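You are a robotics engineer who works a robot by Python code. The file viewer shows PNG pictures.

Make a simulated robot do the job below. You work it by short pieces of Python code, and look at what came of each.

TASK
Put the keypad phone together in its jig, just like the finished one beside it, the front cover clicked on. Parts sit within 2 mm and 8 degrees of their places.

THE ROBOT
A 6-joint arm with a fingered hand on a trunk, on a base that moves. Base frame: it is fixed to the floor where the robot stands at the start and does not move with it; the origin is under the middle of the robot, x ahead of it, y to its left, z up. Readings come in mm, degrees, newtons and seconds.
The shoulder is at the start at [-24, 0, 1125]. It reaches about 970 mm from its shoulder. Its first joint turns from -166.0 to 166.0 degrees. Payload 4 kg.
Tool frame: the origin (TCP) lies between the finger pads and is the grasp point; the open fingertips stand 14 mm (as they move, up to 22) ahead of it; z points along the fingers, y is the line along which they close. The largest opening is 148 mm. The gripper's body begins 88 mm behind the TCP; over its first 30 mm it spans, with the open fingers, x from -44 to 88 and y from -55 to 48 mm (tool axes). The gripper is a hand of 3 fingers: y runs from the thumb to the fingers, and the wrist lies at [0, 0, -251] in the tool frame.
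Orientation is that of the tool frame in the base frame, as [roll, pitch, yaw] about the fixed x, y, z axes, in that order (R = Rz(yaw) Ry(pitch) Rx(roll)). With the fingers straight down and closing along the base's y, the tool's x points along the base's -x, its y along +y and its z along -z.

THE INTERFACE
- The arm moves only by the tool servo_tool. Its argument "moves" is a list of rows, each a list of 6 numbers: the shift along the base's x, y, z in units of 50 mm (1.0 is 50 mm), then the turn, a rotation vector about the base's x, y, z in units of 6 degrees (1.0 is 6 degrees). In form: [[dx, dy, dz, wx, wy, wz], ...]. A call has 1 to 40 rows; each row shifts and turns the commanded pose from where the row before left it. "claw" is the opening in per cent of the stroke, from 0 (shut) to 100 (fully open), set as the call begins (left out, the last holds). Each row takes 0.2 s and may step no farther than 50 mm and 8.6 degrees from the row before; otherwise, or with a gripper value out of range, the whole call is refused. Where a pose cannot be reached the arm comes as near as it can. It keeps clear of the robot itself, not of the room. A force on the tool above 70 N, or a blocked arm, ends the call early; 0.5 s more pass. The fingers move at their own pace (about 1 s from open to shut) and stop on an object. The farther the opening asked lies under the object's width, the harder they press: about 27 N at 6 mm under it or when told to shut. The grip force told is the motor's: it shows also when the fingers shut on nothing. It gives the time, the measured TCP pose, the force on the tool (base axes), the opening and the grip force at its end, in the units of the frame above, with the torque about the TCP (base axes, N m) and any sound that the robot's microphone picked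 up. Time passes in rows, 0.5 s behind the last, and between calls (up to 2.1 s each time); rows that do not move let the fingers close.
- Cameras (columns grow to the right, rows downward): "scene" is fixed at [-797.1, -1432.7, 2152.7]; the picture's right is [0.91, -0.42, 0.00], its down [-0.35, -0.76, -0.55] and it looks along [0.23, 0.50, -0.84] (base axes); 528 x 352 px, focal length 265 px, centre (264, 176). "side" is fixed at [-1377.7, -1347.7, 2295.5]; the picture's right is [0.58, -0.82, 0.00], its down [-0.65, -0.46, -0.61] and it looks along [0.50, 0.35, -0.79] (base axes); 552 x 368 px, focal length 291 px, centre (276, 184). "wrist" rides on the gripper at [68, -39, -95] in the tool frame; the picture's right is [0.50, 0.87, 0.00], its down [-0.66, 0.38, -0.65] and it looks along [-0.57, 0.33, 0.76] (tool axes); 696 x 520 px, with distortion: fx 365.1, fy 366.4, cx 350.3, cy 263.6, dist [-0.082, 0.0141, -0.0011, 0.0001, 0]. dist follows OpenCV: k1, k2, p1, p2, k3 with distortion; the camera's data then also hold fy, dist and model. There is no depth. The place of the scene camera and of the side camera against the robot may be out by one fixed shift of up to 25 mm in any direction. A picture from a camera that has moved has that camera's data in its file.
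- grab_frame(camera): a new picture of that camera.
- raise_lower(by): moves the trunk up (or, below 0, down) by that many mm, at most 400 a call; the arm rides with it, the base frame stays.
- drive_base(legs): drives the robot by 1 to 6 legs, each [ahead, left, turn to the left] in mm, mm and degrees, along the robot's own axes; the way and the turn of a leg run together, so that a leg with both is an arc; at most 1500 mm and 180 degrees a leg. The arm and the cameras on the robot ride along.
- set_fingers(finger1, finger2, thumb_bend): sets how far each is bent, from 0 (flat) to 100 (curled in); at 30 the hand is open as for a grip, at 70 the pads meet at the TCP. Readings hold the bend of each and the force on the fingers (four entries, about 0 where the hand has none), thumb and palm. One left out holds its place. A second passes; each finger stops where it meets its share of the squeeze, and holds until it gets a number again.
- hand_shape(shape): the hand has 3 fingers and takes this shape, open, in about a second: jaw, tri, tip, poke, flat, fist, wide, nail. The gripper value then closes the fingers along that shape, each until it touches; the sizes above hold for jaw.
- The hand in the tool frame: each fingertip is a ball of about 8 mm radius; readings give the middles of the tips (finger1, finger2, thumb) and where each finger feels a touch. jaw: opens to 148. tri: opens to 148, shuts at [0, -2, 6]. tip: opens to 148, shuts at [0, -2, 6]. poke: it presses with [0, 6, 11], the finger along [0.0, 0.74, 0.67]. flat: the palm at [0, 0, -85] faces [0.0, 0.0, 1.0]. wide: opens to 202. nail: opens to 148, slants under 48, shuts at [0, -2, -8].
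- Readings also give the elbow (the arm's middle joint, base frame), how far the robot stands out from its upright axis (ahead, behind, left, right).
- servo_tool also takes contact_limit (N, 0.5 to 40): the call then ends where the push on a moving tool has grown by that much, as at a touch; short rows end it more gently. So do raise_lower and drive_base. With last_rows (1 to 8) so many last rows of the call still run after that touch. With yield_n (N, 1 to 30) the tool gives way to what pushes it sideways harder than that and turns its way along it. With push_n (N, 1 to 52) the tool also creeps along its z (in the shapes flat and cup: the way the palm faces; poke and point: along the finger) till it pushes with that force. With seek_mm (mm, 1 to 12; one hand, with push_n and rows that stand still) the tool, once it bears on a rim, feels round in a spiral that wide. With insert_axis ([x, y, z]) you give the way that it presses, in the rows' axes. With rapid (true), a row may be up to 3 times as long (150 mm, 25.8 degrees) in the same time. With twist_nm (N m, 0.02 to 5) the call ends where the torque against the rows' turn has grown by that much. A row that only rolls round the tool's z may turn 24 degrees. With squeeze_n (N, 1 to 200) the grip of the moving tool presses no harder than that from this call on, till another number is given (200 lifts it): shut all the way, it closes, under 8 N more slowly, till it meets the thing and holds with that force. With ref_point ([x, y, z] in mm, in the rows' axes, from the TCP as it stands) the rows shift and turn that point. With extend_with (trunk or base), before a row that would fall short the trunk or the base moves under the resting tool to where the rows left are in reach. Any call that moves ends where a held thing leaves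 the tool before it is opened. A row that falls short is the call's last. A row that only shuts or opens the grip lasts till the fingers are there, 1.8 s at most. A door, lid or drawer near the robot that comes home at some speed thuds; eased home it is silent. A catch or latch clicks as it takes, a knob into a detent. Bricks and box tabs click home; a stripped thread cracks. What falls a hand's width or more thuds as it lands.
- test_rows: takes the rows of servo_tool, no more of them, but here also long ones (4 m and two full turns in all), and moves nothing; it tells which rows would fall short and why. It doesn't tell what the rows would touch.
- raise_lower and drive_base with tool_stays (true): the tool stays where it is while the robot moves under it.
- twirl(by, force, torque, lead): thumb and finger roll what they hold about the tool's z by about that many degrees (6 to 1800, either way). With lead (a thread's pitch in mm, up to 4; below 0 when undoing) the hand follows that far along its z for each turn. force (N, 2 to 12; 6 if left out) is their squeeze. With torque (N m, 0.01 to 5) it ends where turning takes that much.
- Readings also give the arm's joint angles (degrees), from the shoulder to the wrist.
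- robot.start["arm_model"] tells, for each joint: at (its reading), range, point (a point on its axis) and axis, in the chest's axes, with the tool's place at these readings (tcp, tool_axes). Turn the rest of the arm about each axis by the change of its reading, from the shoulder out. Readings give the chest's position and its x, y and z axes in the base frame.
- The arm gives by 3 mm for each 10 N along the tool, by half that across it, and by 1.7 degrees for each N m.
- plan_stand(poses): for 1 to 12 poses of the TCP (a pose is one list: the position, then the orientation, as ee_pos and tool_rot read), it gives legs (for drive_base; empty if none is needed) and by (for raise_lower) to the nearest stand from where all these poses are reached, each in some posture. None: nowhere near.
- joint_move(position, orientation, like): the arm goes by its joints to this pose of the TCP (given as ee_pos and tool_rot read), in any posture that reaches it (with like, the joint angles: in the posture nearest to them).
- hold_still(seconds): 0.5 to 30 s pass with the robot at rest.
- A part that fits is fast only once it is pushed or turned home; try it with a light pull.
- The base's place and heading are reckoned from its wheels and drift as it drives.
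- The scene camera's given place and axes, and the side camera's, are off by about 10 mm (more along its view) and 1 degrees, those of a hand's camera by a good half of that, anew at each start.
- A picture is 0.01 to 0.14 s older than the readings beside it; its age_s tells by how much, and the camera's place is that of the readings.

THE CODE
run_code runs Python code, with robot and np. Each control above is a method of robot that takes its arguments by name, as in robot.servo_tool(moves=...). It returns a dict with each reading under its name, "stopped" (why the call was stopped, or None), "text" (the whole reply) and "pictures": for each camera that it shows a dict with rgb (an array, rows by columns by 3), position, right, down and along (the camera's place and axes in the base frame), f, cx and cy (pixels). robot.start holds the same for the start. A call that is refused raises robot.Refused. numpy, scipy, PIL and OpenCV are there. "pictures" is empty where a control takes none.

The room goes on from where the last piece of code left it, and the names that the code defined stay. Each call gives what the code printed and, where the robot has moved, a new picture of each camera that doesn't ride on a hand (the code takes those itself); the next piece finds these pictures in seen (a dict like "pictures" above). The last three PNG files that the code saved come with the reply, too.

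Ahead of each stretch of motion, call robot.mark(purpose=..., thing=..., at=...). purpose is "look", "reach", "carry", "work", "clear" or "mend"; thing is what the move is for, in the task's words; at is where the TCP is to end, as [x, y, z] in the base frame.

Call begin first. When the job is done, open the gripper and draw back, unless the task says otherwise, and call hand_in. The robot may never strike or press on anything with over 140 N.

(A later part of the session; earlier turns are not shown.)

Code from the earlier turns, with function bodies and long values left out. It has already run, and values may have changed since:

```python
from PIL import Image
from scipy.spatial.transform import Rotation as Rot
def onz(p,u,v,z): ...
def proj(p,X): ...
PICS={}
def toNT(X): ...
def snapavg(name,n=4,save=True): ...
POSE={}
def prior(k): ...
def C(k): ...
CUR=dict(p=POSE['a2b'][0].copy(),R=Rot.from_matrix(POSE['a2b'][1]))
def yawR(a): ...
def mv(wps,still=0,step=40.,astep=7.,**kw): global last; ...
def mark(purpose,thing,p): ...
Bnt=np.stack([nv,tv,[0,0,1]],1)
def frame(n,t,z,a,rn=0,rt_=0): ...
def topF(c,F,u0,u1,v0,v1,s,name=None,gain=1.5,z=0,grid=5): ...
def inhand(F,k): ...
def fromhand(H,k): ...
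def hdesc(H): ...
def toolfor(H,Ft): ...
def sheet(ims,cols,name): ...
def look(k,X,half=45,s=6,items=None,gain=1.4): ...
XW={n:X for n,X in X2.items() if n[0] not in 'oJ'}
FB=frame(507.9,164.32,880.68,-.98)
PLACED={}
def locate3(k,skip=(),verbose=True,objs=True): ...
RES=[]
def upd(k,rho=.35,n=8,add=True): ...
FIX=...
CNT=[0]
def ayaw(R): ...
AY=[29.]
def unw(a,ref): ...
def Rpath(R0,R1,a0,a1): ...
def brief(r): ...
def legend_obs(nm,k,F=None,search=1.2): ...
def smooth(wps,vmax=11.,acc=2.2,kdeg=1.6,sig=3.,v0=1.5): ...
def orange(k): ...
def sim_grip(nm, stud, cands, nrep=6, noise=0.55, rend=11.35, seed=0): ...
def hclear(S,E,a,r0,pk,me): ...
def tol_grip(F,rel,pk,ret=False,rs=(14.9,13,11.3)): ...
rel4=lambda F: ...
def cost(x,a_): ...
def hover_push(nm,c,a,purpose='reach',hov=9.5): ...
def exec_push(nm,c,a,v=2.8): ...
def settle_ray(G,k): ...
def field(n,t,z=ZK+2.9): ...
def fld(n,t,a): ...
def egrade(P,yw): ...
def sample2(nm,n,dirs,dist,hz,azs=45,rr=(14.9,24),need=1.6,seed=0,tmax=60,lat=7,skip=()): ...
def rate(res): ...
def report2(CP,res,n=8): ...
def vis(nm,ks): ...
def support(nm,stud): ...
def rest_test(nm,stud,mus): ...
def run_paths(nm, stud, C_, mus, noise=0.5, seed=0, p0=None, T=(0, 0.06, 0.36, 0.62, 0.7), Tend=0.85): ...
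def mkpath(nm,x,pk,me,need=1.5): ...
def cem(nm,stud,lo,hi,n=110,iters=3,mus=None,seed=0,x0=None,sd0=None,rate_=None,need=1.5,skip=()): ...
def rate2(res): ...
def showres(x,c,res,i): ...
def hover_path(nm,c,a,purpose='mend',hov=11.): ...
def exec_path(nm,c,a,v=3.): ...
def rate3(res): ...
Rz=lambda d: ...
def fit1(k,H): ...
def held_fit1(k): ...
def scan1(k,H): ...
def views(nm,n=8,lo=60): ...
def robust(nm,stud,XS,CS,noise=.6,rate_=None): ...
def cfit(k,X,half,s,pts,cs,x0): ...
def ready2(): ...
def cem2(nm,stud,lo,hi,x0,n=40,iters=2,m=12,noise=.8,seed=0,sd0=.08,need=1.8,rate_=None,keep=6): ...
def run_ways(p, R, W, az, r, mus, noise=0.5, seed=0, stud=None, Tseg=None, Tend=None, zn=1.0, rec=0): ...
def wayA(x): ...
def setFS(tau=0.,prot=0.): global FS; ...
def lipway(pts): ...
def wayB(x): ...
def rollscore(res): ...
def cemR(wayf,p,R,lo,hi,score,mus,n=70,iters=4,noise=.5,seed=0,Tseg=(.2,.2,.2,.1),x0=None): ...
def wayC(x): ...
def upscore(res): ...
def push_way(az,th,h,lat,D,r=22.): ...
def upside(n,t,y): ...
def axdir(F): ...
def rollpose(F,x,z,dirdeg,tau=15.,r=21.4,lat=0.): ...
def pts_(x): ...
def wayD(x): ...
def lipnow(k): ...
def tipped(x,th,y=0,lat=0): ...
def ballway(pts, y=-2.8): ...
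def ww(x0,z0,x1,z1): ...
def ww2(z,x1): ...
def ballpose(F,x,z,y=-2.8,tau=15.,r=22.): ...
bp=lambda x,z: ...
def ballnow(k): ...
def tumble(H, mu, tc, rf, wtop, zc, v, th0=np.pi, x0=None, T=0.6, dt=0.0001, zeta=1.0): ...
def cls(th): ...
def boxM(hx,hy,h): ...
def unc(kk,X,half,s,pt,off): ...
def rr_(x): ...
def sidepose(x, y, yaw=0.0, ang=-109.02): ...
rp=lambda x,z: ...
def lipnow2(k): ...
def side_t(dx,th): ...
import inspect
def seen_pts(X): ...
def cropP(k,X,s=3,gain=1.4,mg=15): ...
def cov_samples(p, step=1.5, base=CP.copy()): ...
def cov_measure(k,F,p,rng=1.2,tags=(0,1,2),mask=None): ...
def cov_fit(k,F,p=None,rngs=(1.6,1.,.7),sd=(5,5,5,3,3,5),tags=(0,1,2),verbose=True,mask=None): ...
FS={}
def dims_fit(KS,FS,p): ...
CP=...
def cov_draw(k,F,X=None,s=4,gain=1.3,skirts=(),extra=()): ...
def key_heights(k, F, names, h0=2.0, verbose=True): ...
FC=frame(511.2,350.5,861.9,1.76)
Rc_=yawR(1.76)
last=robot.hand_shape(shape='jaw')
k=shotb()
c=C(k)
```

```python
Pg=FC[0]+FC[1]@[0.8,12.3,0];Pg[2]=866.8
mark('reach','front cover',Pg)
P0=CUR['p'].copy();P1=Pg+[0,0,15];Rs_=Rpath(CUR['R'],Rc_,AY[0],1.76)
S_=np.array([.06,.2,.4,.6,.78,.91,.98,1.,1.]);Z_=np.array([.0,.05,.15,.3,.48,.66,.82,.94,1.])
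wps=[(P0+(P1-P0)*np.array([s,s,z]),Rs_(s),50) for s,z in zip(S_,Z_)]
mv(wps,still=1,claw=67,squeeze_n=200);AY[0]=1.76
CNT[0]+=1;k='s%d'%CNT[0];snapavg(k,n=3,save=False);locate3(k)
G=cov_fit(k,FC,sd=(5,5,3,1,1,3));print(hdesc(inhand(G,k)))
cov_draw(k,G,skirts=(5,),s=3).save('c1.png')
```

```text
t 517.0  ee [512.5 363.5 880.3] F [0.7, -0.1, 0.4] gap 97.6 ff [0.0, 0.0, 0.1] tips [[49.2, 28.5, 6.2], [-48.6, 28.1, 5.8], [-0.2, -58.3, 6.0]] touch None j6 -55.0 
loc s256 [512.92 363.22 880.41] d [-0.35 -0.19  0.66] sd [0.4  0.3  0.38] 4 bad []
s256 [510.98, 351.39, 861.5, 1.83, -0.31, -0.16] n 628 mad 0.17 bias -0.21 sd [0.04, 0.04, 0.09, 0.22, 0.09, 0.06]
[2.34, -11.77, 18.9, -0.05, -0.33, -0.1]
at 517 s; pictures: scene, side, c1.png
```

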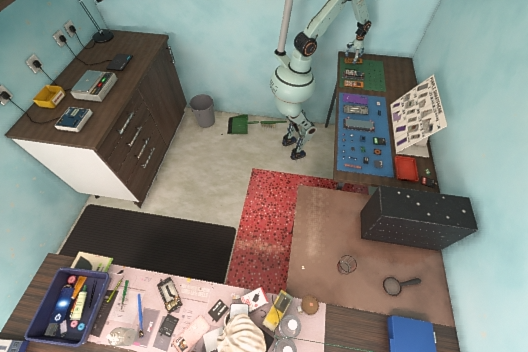

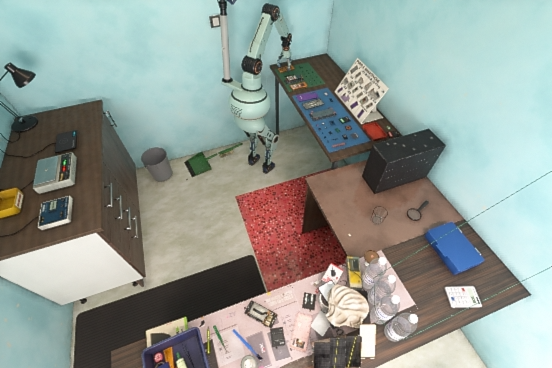

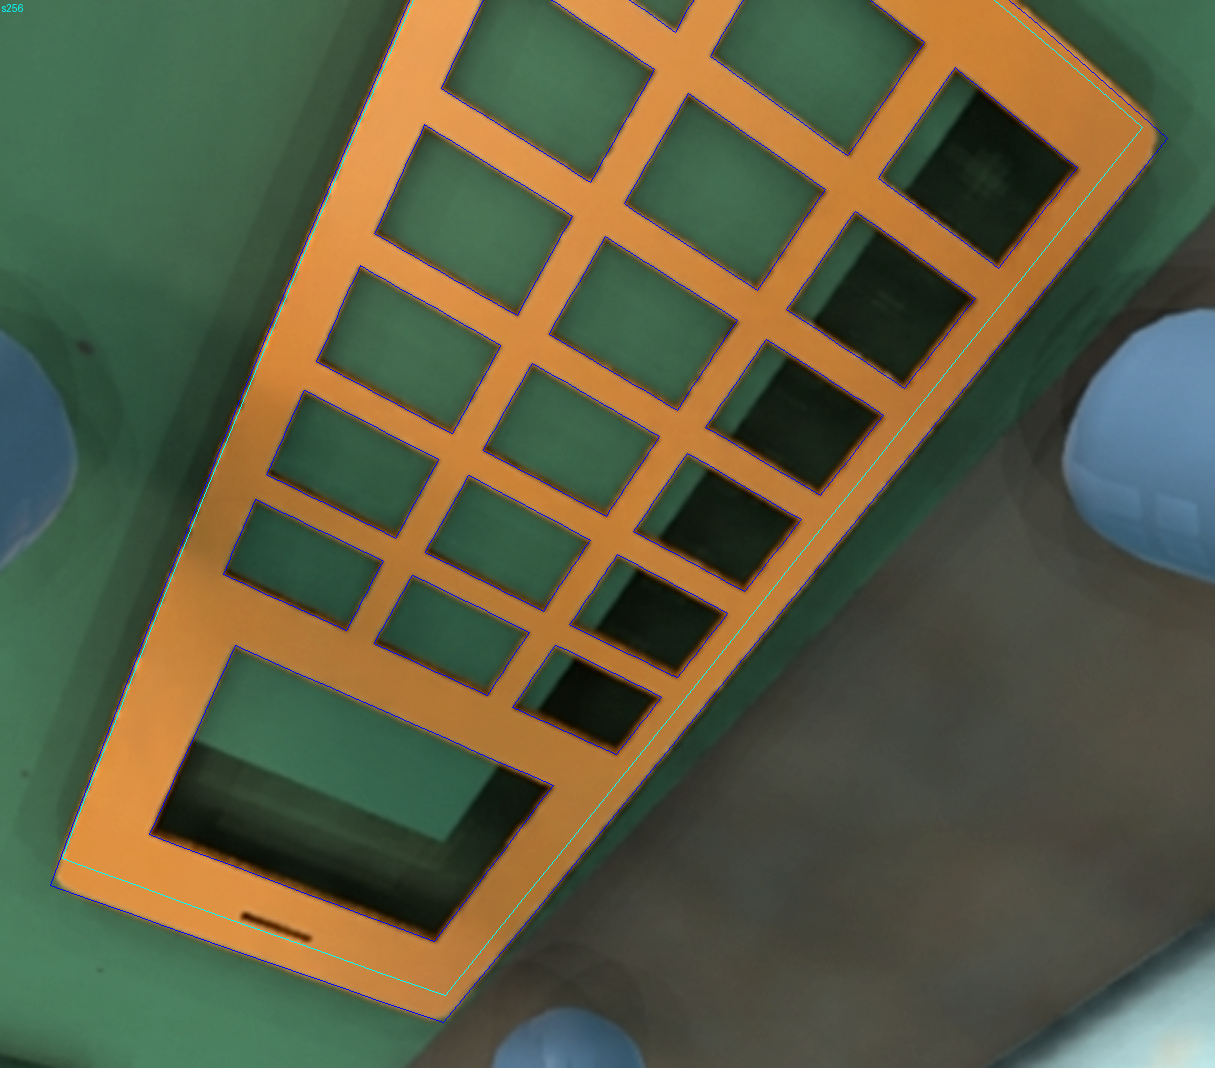

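```python
FS['s256']=G;FS['s255']=cov_fit('s255',FC,verbose=False)
CP=dims_fit(['s256','s255','e10','b1'],FS,CP);G=cov_fit(k,FS['s256'],sd=(5,5,3,1,1,3));Hc=inhand(G,k);print(hdesc(Hc))
RES[:]=[];upd(k)
Rt=POSE[k][1];want=np.array([0.8,-12.3,4.9]);P=POSE[k][0]+Rt@(Hc[0]-want);print(toNT(P))
mv([(P+[0,0,5],CUR['R'],5),(P,CUR['R'],2.5)],still=1,contact_limit=2.)
if last['stopped']: RES[:]=[]
CNT[0]+=1;k='s%d'%CNT[0];snapavg(k,n=3,save=False);locate3(k);upd(k)
G=cov_fit(k,G,sd=(5,5,3,1,1,3));Hc=inhand(G,k);print(hdesc(Hc))
cov_draw(k,G,X=G[0]+np.array([[a,b,0] for a in (-66,68) for b in (-55,55)])@G[1].T,skirts=(5,),s=2).save('c1.png')
```

```text
[-65.7, 67.23, 28.59, 4.78, 6.95, 19.76, 51.77, 19.94] [-0.02, 0.01, -0.05, -0.04]
s256 [510.95, 351.36, 861.58, 1.84, -0.22, -0.07] n 628 mad 0.09 bias -0.02 sd [0.03, 0.03, 0.08, 0.19, 0.09, 0.05]
[2.37, -11.8, 18.83, -0.04, -0.24, -0.01]
resid [0. 0. 0.]
[511.3 363.7 866.5]
t 518.2  ee [510.9 363.7 866.9] F [-0.3, -1.0, 0.2] gap 97.6 ff [0.3, 0.0, 0.0] tips [[49.2, 28.5, 6.2], [-48.6, 28.1, 5.8], [-0.2, -58.3, 6.0]] touch None j6 -54.8 
loc s257 [511.29 364.02 866.77] d [-0.71  0.16 -0.65] sd [0.42 0.3  0.34] 4 bad []
resid [-0.03  0.17  0.14]
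s257 [510.8, 351.53, 861.35, 1.8, -0.26, -0.21] n 640 mad 0.1 bias -0.02 sd [0.03, 0.03, 0.06, 0.16, 0.07, 0.04]
[0.92, -12.47, 5.43, -0.09, -0.24, 0.01]
at 518 s; pictures: scene, side, c1.png
```

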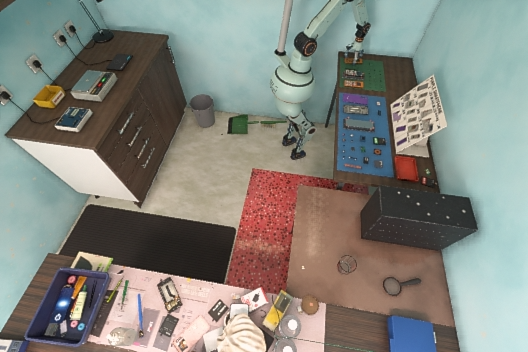

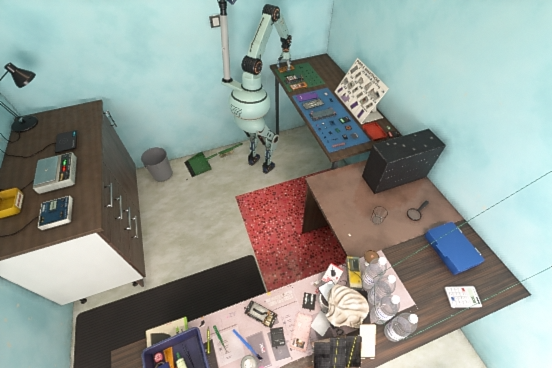

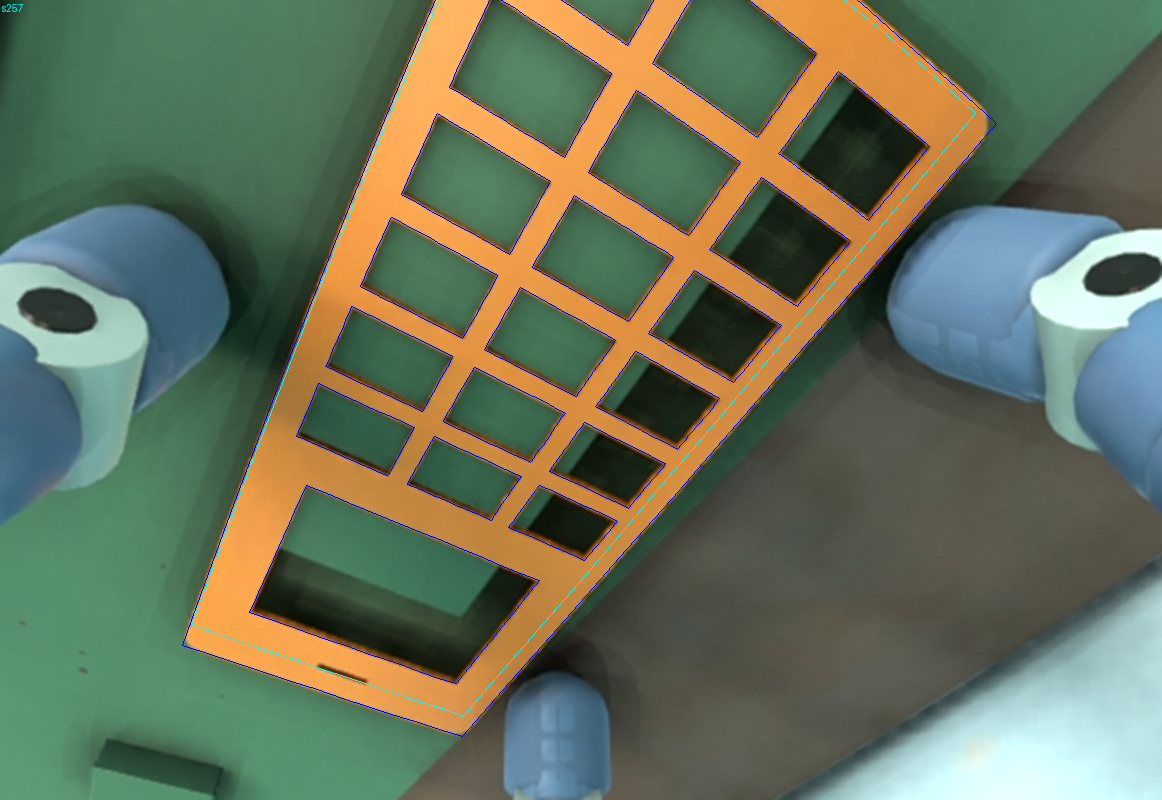

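```python
mv([],still=6,claw=46,squeeze_n=6)
def cshot(G,loc=True,draw=True):
    CNT[0]+=1;k='s%d'%CNT[0];snapavg(k,n=3,save=False);locate3(k,verbose=loc);upd(k)
    G=cov_fit(k,G(k) if callable(G) else G,sd=(5,5,3,2,2,3),rngs=(2.,1.4,1,.7));H=inhand(G,k);print('in hand',hdesc(H))
    if draw: cov_draw(k,G,X=G[0]+np.array([[a,b,0] for a in (-66,68) for b in (-55,55)])@G[1].T,skirts=(5,),s=2).save('c1.png')
    return k,G,H
k,G,Hc=cshot(G)
```

```text
t 520.0  ee [511.2 363.1 868.4] F [-0.12, -0.12, 1.05] gap 69.0 ff [3.6, 3.4, 7.3] tips [[32.6, 22.0, 5.7], [-31.3, 21.4, 4.9], [0.3, -45.8, 6.4]] touch [[32.7, 17.8, 7.4], [-31.6, 17.4, 7.1], [0.0, -39.7, 6.9]] j6 -54.7 
loc s258 [511.71 363.48 867.8 ] d [-0.14 -0.06 -0.61] sd [0.43 0.4  0.36] 4 bad []
resid [ 0.26 -0.24  0.79]
s258 [510.84, 351.91, 861.3, 1.99, -0.22, -0.12] n 596 mad 0.1 bias -0.0 sd [0.03, 0.03, 0.07, 0.17, 0.08, 0.05]
in hand [1.27, -11.54, 6.5, 0.07, -0.25, 0.08]
at 520 s; pictures: scene, side, c1.png
```

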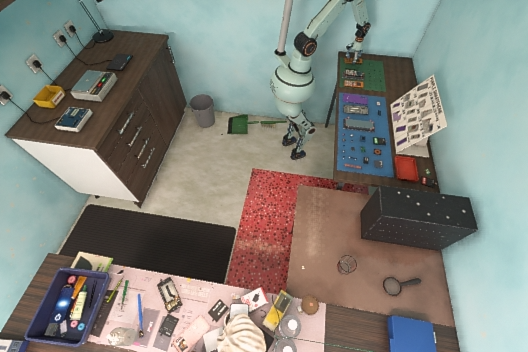

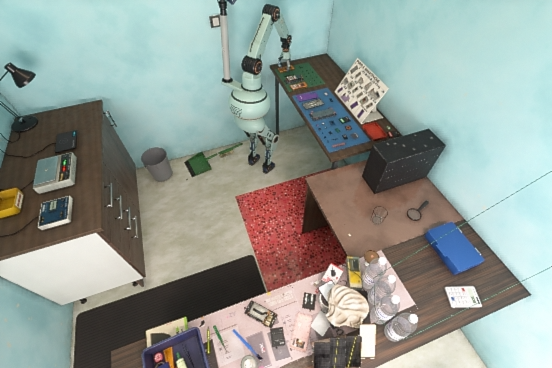

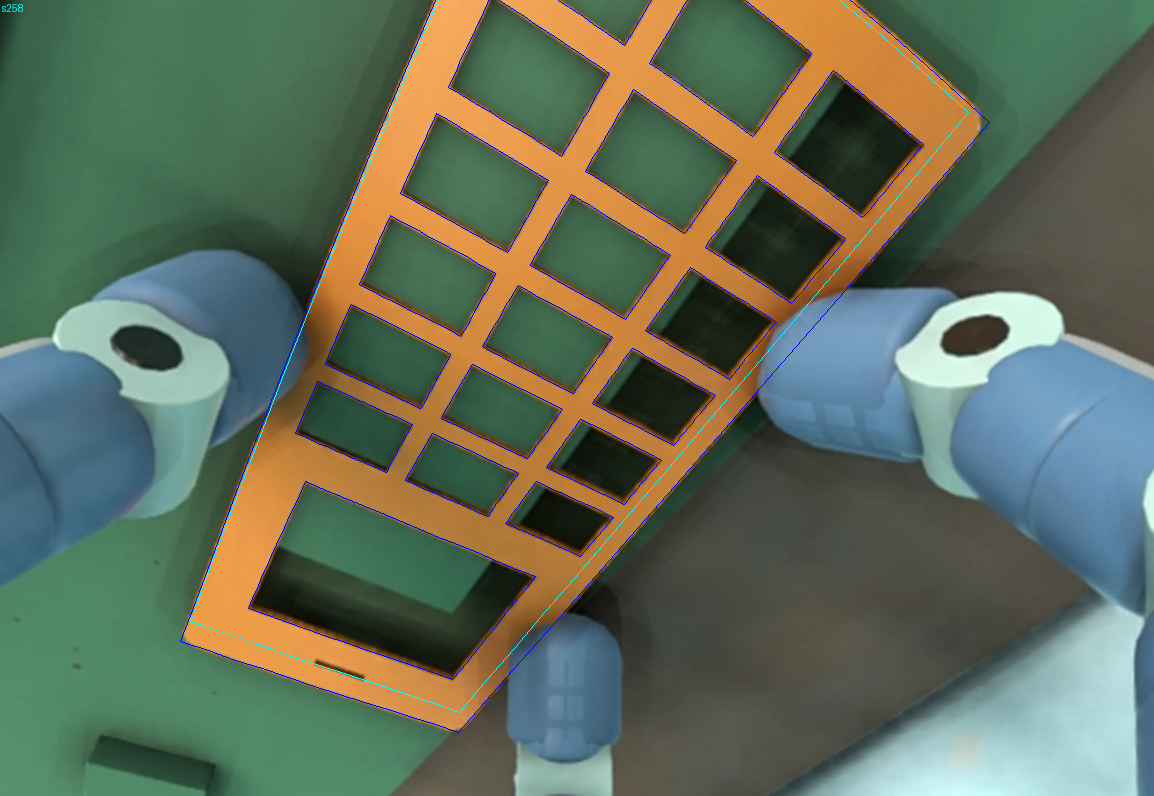

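```python
ZC=3.55
FT=(FB[0]+FB[1]@[0,0,ZC],FB[1])
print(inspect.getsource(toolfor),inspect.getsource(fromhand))
mark('carry','front cover',toolfor(Hc,FT)[0])
P=CUR['p'].copy()
mv([(P+[0,0,3],CUR['R'],3),(P+[0,0,12],CUR['R'],5)],still=0)
k,G,H2=cshot(lambda k:fromhand(Hc,k))
```

```text
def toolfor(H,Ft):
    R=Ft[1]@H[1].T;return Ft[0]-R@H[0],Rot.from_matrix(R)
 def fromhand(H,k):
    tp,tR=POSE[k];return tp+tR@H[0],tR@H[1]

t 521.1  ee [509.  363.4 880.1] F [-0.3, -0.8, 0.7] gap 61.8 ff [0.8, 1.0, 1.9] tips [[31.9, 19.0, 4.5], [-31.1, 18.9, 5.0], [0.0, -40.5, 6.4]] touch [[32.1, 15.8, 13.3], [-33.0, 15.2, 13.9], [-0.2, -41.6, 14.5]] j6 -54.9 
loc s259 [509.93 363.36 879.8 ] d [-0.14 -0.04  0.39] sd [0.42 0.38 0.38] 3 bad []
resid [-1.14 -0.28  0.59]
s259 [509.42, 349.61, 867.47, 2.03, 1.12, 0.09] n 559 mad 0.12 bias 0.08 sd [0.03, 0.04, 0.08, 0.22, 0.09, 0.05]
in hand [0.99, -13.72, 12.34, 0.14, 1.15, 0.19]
at 521 s; pictures: scene, side, c1.png
```

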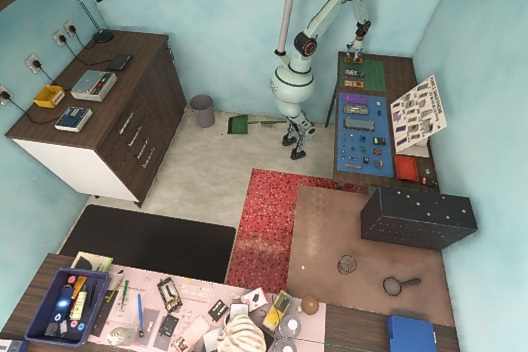

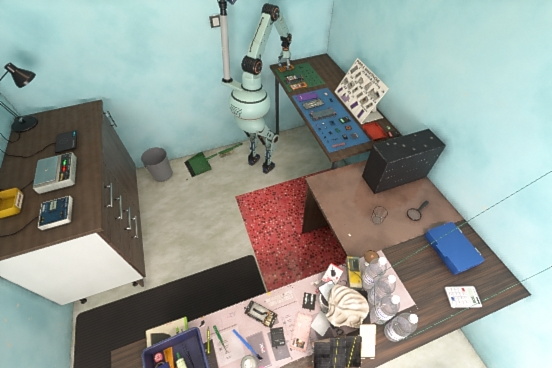

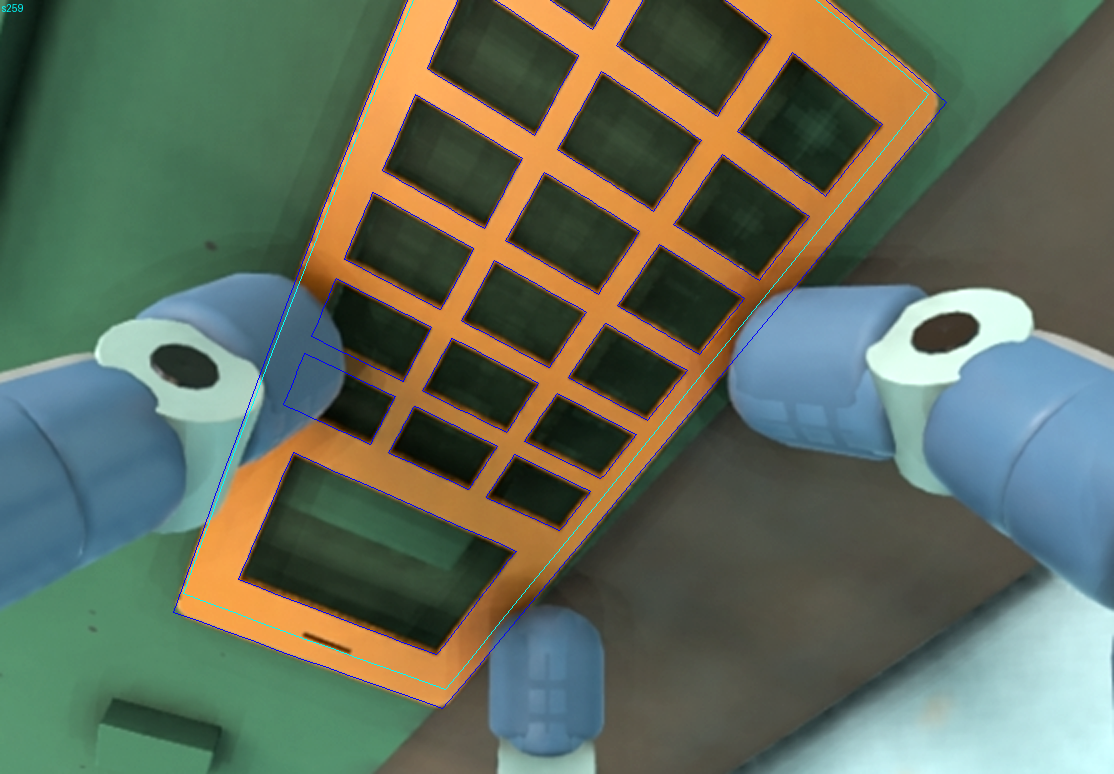

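```python
last=robot.hold_still(seconds=1.0);brief(last)
k,G,H3=cshot(lambda k:fromhand(H2,k),draw=False)
sheet([look(k,POSE[k][0]+POSE[k][1]@np.array(q),70,4,items=[],gain=1.4) for q in ([0,-41,12],[32,17,12],[-32,17,12])],3,'c1.png')
```

```text
t 522.1  ee [509.2 363.5 880. ] F [-0.28, 0.29, 0.04] gap 61.0 ff [0.2, 0.1, 0.3] tips [[31.6, 19.5, 4.9], [-33.1, 19.5, 5.6], [0.2, -38.5, 6.0]] touch [None, None, [-0.1, -42.4, 14.2]] j6 -54.9 
loc s260 [509.31 363.63 879.88] d [-0.71  0.56  0.52] sd [0.49 0.43 0.42] 4 bad ['covslot']
resid [-1.41 -0.    0.53]
s260 [508.99, 350.14, 866.9, 1.88, 0.41, 1.03] n 563 mad 0.11 bias 0.08 sd [0.03, 0.04, 0.08, 0.2, 0.09, 0.05]
in hand [0.8, -13.46, 13.0, 0.01, 0.5, 1.19]
at 522 s; pictures: scene, side, c1.png
```

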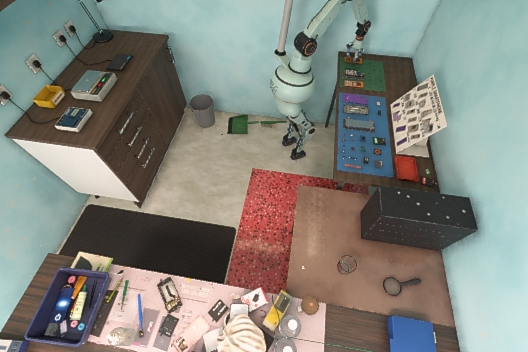

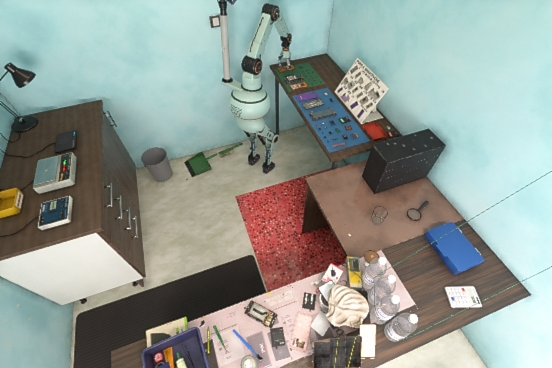

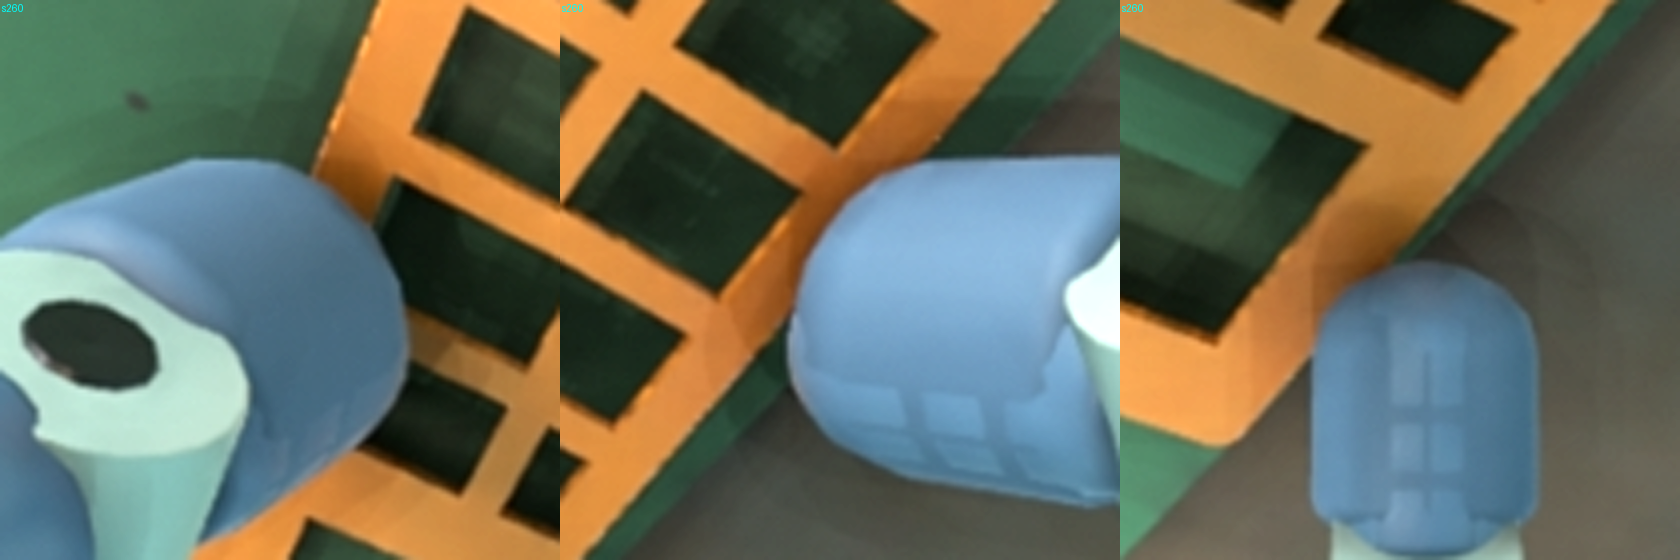

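```python
XW.pop('covslot',None)
P=CUR['p']+Bnt@[1.3,1.2,0];P[2]=874.1
mark('mend','front cover',P)
mv([(P,CUR['R'],3)],still=0,contact_limit=2.)
if last['stopped']: RES[:]=[]
k,G,H3=cshot(lambda k:frame(510.4,351.3,861.4,1.9))
```

```text
t 523.0 STOP stopped in row 2: the held thing left the tool; the commanded pose is now the measured one ee [509.4 363.5 877.5] F [0.2, 0.2, -0.3] gap 67.3 ff [0.0, 0.0, 0.0] tips [[36.1, 20.8, 5.8], [-36.6, 21.3, 6.2], [0.6, -42.3, 6.2]] touch None j6 -54.9 
loc s261 [510.11 363.14 877.18] d [-0.63  0.14 -0.44] sd [0.46 0.4  0.39] 3 bad []
resid [0. 0. 0.]
s261 [510.25, 350.16, 861.72, 1.3, -0.24, -0.13] n 590 mad 0.1 bias -0.01 sd [0.03, 0.03, 0.08, 0.2, 0.08, 0.05]
in hand [0.35, -12.98, 15.45, -0.64, -0.26, 0.04]
at 523 s; pictures: scene, side, c1.png
```

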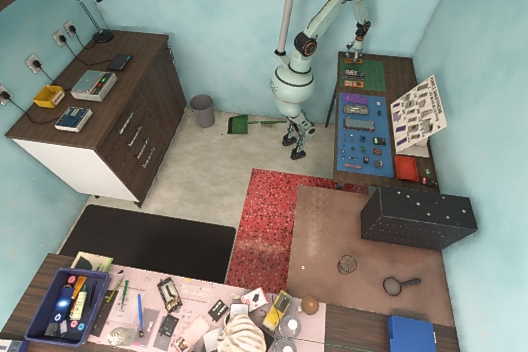

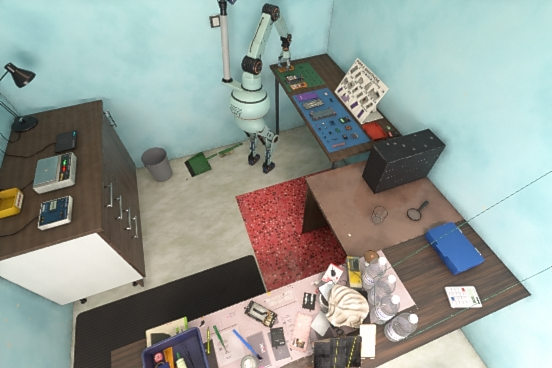

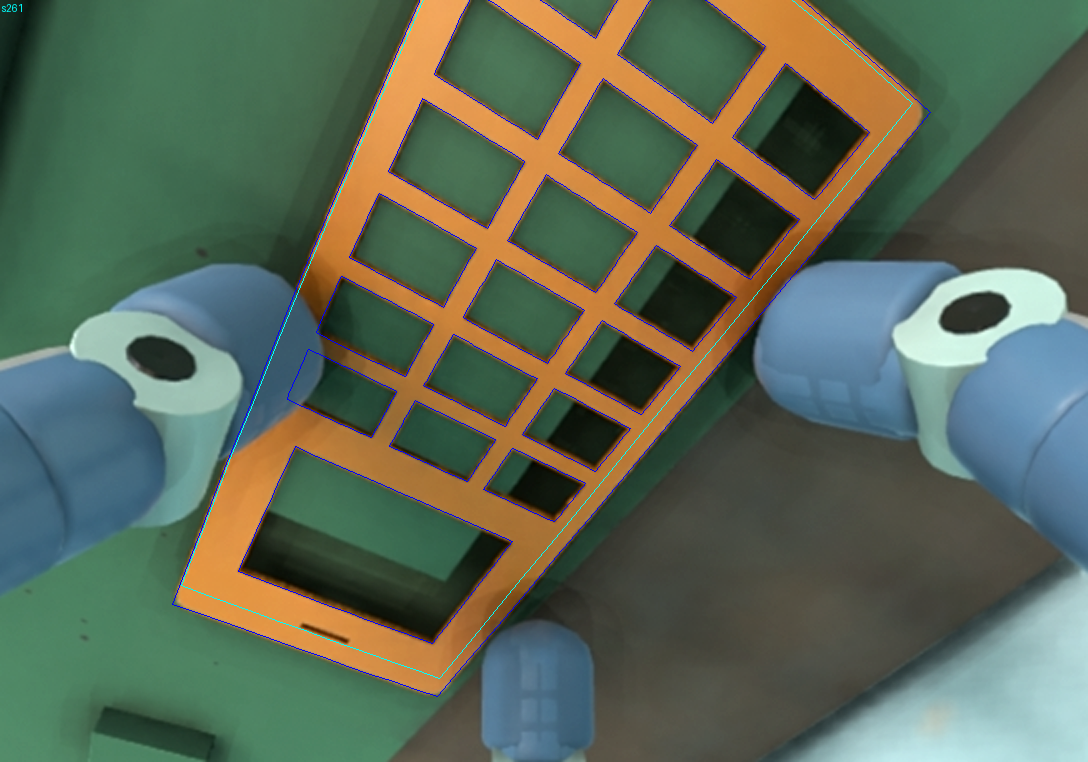

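```python
G0=frame(510.25,350.16,861.72,1.3,-.2,-.13)
Rg=Rot.from_rotvec(G0[1][:,0]*-1.,degrees=True)*Rot.from_matrix(G0[1]@Bnt.T)*yawR(0)
want=np.array([17,-13.7,12.5]);P=G0[0]-Rg.apply(want);print(toNT(P),toNT(CUR['p']))
mark('reach','front cover',P)
P0=CUR['p'].copy()
mv([(P+[0,0,2.6],Rg,9),(P,Rg,1.5)],still=1,claw=49.5,squeeze_n=2.5)
k,G,H3=cshot(lambda k:G0)
def edgez(H): return [(round(float((H[0]+H[1]@q)[2]),1),round(float((H[0]+H[1]@q)[1]),1)) for q in ([H[0][0]-32,28.6,0],[H[0][0]+32,28.6,0],[H[0][0],-28.6,0])]
print('edge z,y at f1,f2,thumb',edgez(H3))
```

```text
[526.9 364.5 874. ] [510.1 363.1 877.2]
t 524.0  ee [527.6 364.  874.8] F [0.6, 0.6, -0.8] gap 72.0 ff [0.1, 0.0, 0.0] tips [[38.2, 21.5, 6.2], [-38.1, 22.2, 6.8], [-0.6, -44.6, 5.3]] touch None j6 -53.8 
loc s262 [527.35 364.75 874.43] d [-0.89  0.47 -0.48] sd [0.46 0.42 0.4 ] 3 bad []
resid [0.22 0.12 0.23]
s262 [510.81, 350.34, 861.34, 1.23, -0.28, -0.18] n 511 mad 0.09 bias -0.02 sd [0.03, 0.03, 0.08, 0.22, 0.09, 0.05]
in hand [16.94, -13.78, 13.24, -0.12, 0.73, 0.15]
edge z,y at f1,f2,thumb [(12.8, 14.9), (13.0, 14.7), (13.6, -42.4)]
at 524 s; pictures: scene, side, c1.png
```

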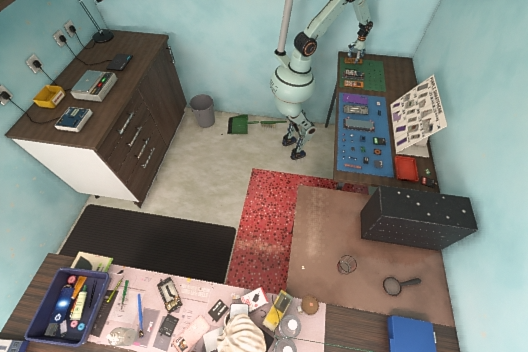

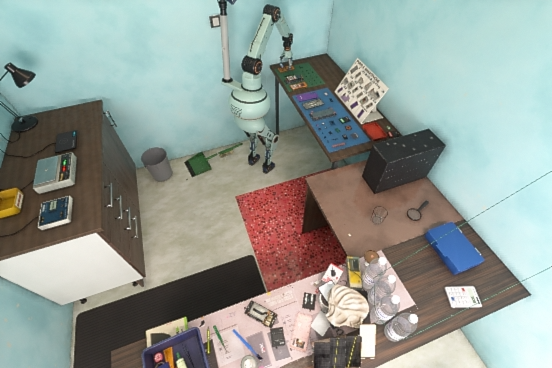

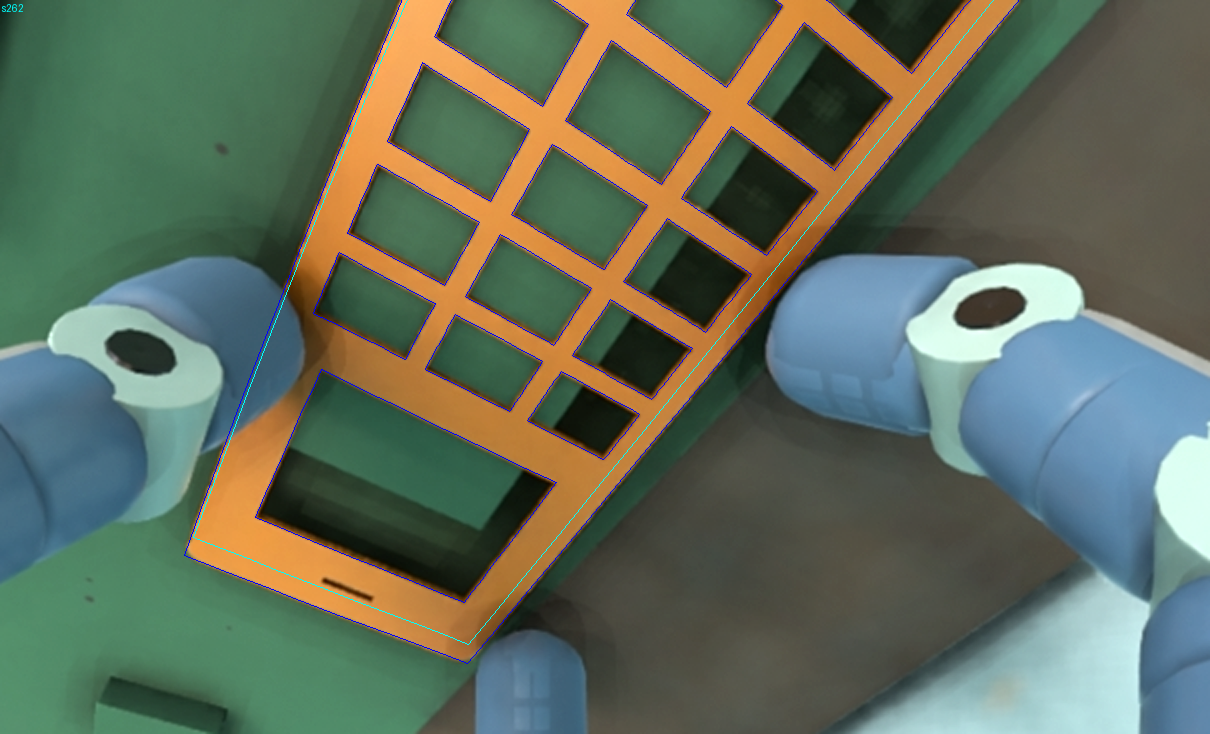

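```python
mv([(CUR['p']+[0,0,-1.1],CUR['R'],2)],still=1)
k,G,H3=cshot(lambda k:G,draw=False);ez=edgez(H3);print(ez)
if 11.6<ez[2][0]<13.1:
    mv([],still=6,claw=34,squeeze_n=2.5)
    k,G,H3=cshot(lambda k:G);print(edgez(H3))
```

```text
t 524.6  ee [526.7 364.1 872.8] F [-0.1, 0.1, 0.0] gap 72.2 ff [0.0, 0.0, 0.3] tips [[38.2, 21.5, 6.2], [-38.1, 22.2, 6.8], [-0.6, -44.6, 5.3]] touch None j6 -53.8 
loc s263 [527.19 364.52 872.95] d [-0.56  0.32 -0.17] sd [0.42 0.39 0.37] 3 bad []
resid [ 0.04 -0.07 -0.1 ]
s263 [510.78, 350.23, 861.77, 1.25, 1.08, -0.2] n 507 mad 0.09 bias -0.01 sd [0.03, 0.03, 0.08, 0.22, 0.09, 0.05]
in hand [16.83, -13.7, 11.29, -0.13, 2.07, 0.18]
[(10.2, 14.9), (10.4, 14.8), (12.4, -42.3)]
t 526.3  ee [526.7 364.1 873. ] F [-0.15, 0.05, 0.54] gap 62.6 ff [0.8, 0.6, 1.5] tips [[32.3, 18.5, 5.6], [-32.8, 18.9, 6.0], [0.6, -39.7, 4.6]] touch [[34.7, 15.8, 14.4], [-34.2, 15.1, 13.8], [0.5, -42.4, 14.2]] j6 -53.8 
loc s264 [527.15 364.55 873.15] d [-0.57  0.32 -0.16] sd [0.42 0.39 0.37] 3 bad []
resid [ 0.   -0.03  0.07]
s264 [510.9, 350.13, 861.23, 1.74, -0.21, -0.23] n 482 mad 0.1 bias -0.01 sd [0.03, 0.04, 0.08, 0.23, 0.09, 0.06]
in hand [16.67, -13.82, 12.05, 0.36, 0.79, 0.17]
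[(11.6, 14.7), (11.8, 15.1), (12.5, -42.3)]
at 526 s; pictures: scene, side, c1.png
```

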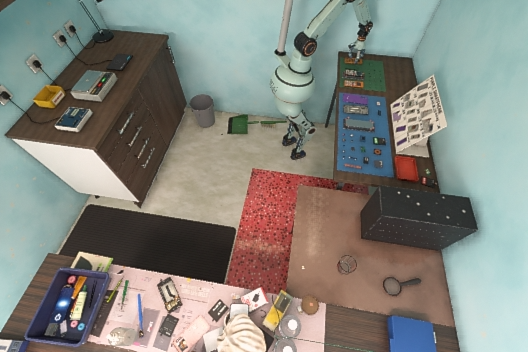

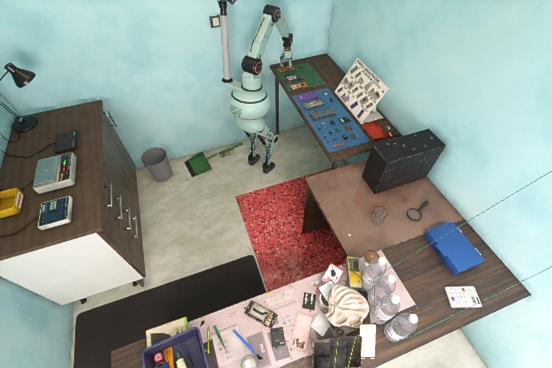

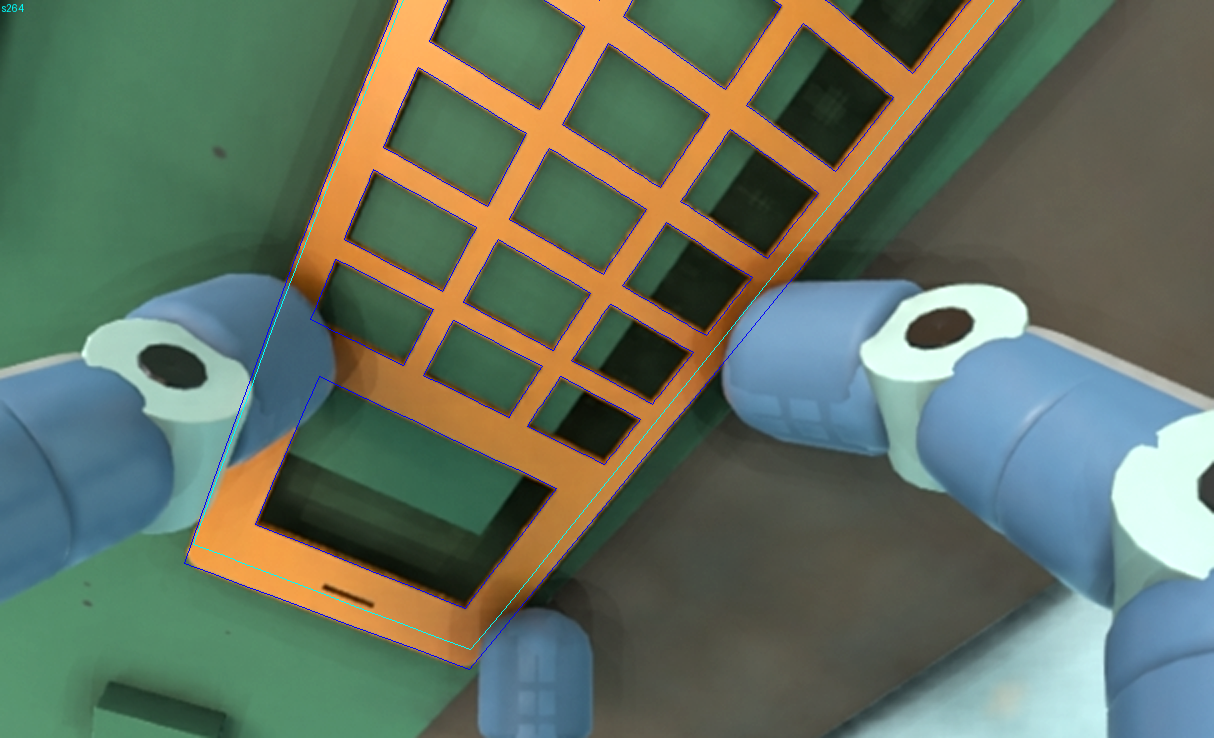

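```python
mark('carry','front cover',toolfor(H3,FT)[0])
P=CUR['p'].copy()
mv([(P+[0,0,2],CUR['R'],2),(P+[0,0,7],CUR['R'],2.5)],still=0)
k,G,H4=cshot(lambda k:fromhand(H3,k),draw=False);print(edgez(H4))
last=robot.hold_still(seconds=.8);brief(last)
k,G,H5=cshot(lambda k:fromhand(H4,k));print(edgez(H5))
```

```text
t 527.2  ee [527.1 363.9 881.2] F [-1.0, -0.4, -0.3] gap 62.0 ff [0.6, 0.7, 1.5] tips [[32.3, 18.5, 5.6], [-32.8, 18.9, 6.0], [0.6, -39.7, 4.6]] touch [[33.9, 15.0, 14.8], [-33.9, 15.5, 14.2], [-0.3, -41.6, 14.3]] j6 -53.9 
loc s265 [527.83 364.76 880.54] d [-0.35  0.56 -0.22] sd [0.42 0.4  0.39] 3 bad []
resid [0.54 0.14 0.37]
s265 [511.04, 350.32, 867.63, 1.71, -0.46, -1.43] n 479 mad 0.12 bias 0.1 sd [0.03, 0.04, 0.09, 0.24, 0.09, 0.06]
in hand [17.21, -13.84, 13.0, 0.35, 0.37, -1.02]
[(13.1, 14.7), (11.9, 15.1), (12.9, -42.3)]
t 528.0  ee [527.  363.8 880.9] F [-0.1, 0.06, -0.24] gap 62.0 ff [0.6, 0.7, 1.5] tips [[32.3, 18.5, 5.6], [-32.8, 18.9, 6.0], [0.6, -39.7, 4.6]] touch [[34.0, 15.1, 15.4], [-34.3, 14.6, 14.3], [0.6, -42.0, 13.7]] j6 -53.9 
loc s266 [527.74 364.74 880.22] d [-0.34  0.59 -0.2 ] sd [0.42 0.4  0.39] 3 bad []
resid [0.38 0.1  0.04]
s266 [510.94, 350.3, 867.33, 1.71, -0.51, -1.39] n 478 mad 0.12 bias 0.11 sd [0.03, 0.04, 0.09, 0.24, 0.1, 0.06]
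in hand [17.21, -13.84, 13.0, 0.35, 0.36, -1.02]
[(13.1, 14.7), (12.0, 15.1), (12.9, -42.3)]
at 528 s; pictures: scene, side, c1.png
```

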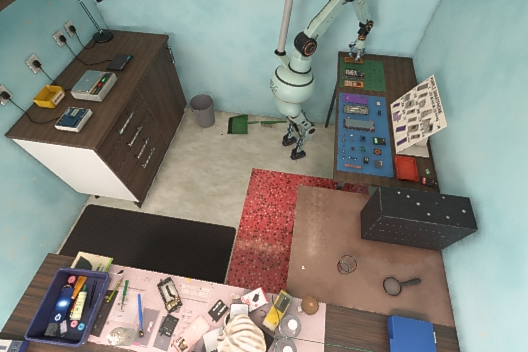

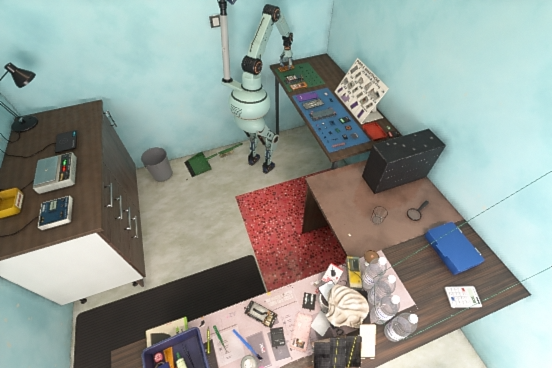

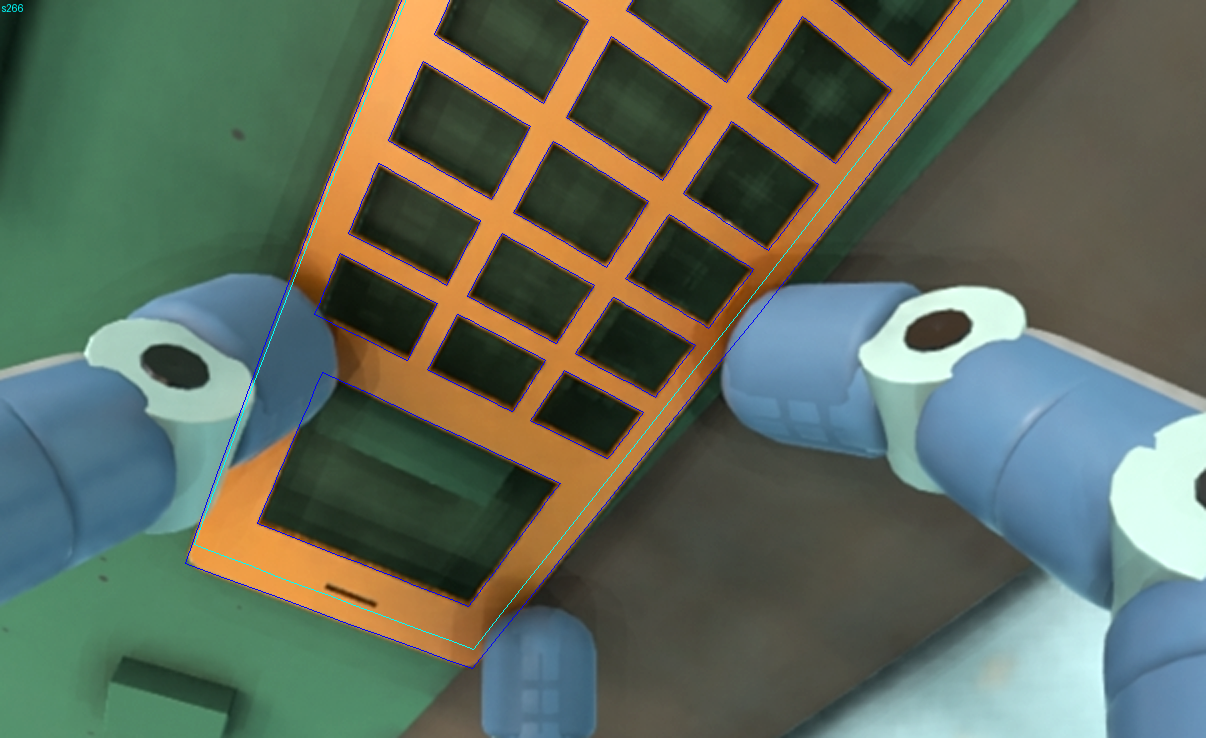

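```python
def cover_at(z,du=0,dv=0): return (FB[0]+FB[1]@[du,dv,z],FB[1])
P1,R1=toolfor(H5,cover_at(13.5));P1=P1+Bnt@[.6,1.,0];P0=CUR['p'].copy();R0=CUR['R'];Rs_=Rpath(R0,R1,AY[0],unw(ayaw(R1),AY[0]))
print(toNT(P0),toNT(P1))
S_=np.linspace(0,1,25)[1:];w0=[]
for s in S_:
    q=s*s*(3-2*s)*.5+s*.5
    zt=P1[2]+4.5;z=P0[2]+(zt-P0[2])*np.sin(min(1,s/.55)*np.pi/2)-4.5*max(0,(s-.9)/.1)**2
    w0.append((np.r_[(P0+(P1-P0)*q)[:2],z],Rs_(min(1,s/.8)),50))
w=smooth(w0,vmax=11,kdeg=1.6);print(len(w),[toNT(q[0]).round(0).tolist() for q in w])
```

```text
[527.5 364.7 880.2] [526.3 178.8 906.8]
22 [[527.0, 363.0, 882.0], [527.0, 359.0, 885.0], [527.0, 354.0, 888.0], [527.0, 346.0, 893.0], [527.0, 337.0, 897.0], [527.0, 327.0, 901.0], [527.0, 316.0, 904.0], [527.0, 306.0, 906.0], [527.0, 296.0, 908.0], [527.0, 285.0, 910.0], [527.0, 275.0, 911.0], [527.0, 264.0, 911.0], [527.0, 253.0, 911.0], [527.0, 243.0, 911.0], [527.0, 232.0, 911.0], [527.0, 221.0, 911.0], [526.0, 211.0, 911.0], [526.0, 200.0, 911.0], [526.0, 192.0, 911.0], [526.0, 185.0, 910.0], [526.0, 181.0, 908.0], [526.0, 179.0, 907.0]]
at 528 s; pictures: none, as the robot has not moved
```

```python
FIX.pop('cover',None)
mv(w,still=1);AY[0]=unw(ayaw(R1),AY[0])
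CNT[0]+=1;k='s%d'%CNT[0];snapavg(k,n=3,save=False);POSE[k]=prior(k)
G=cov_fit(k,fromhand(H5,k),sd=(5,5,3,2,2,3),rngs=(2.,1.4,1,.7));H6=inhand(G,k);print(hdesc(H6),edgez(H6))
Image.fromarray(np.clip(PICS[k]['rgb']*1.3,0,255).astype(np.uint8)).resize((1740,1300),Image.LANCZOS).save('c1.png')
```

```text
t 532.7  ee [525.  178.6 906.5] F [-0.2, 0.1, -0.8] gap 61.9 ff [0.8, 0.5, 1.3] tips [[32.3, 18.5, 5.6], [-32.8, 18.9, 6.0], [0.6, -39.7, 4.6]] touch [[34.1, 15.5, 15.8], [-33.1, 14.9, 12.9], [-0.1, -42.3, 13.9]] j6 -78.1 
s267 [508.72, 165.17, 894.03, -1.17, -0.34, 0.07] n 478 mad 0.12 bias 0.09 sd [0.03, 0.04, 0.09, 0.25, 0.1, 0.06]
[17.19, -13.85, 12.96, 0.33, 0.27, -1.02] [(13.1, 14.7), (12.0, 15.0), (12.8, -42.3)]
at 533 s; pictures: scene, side, c1.png
```

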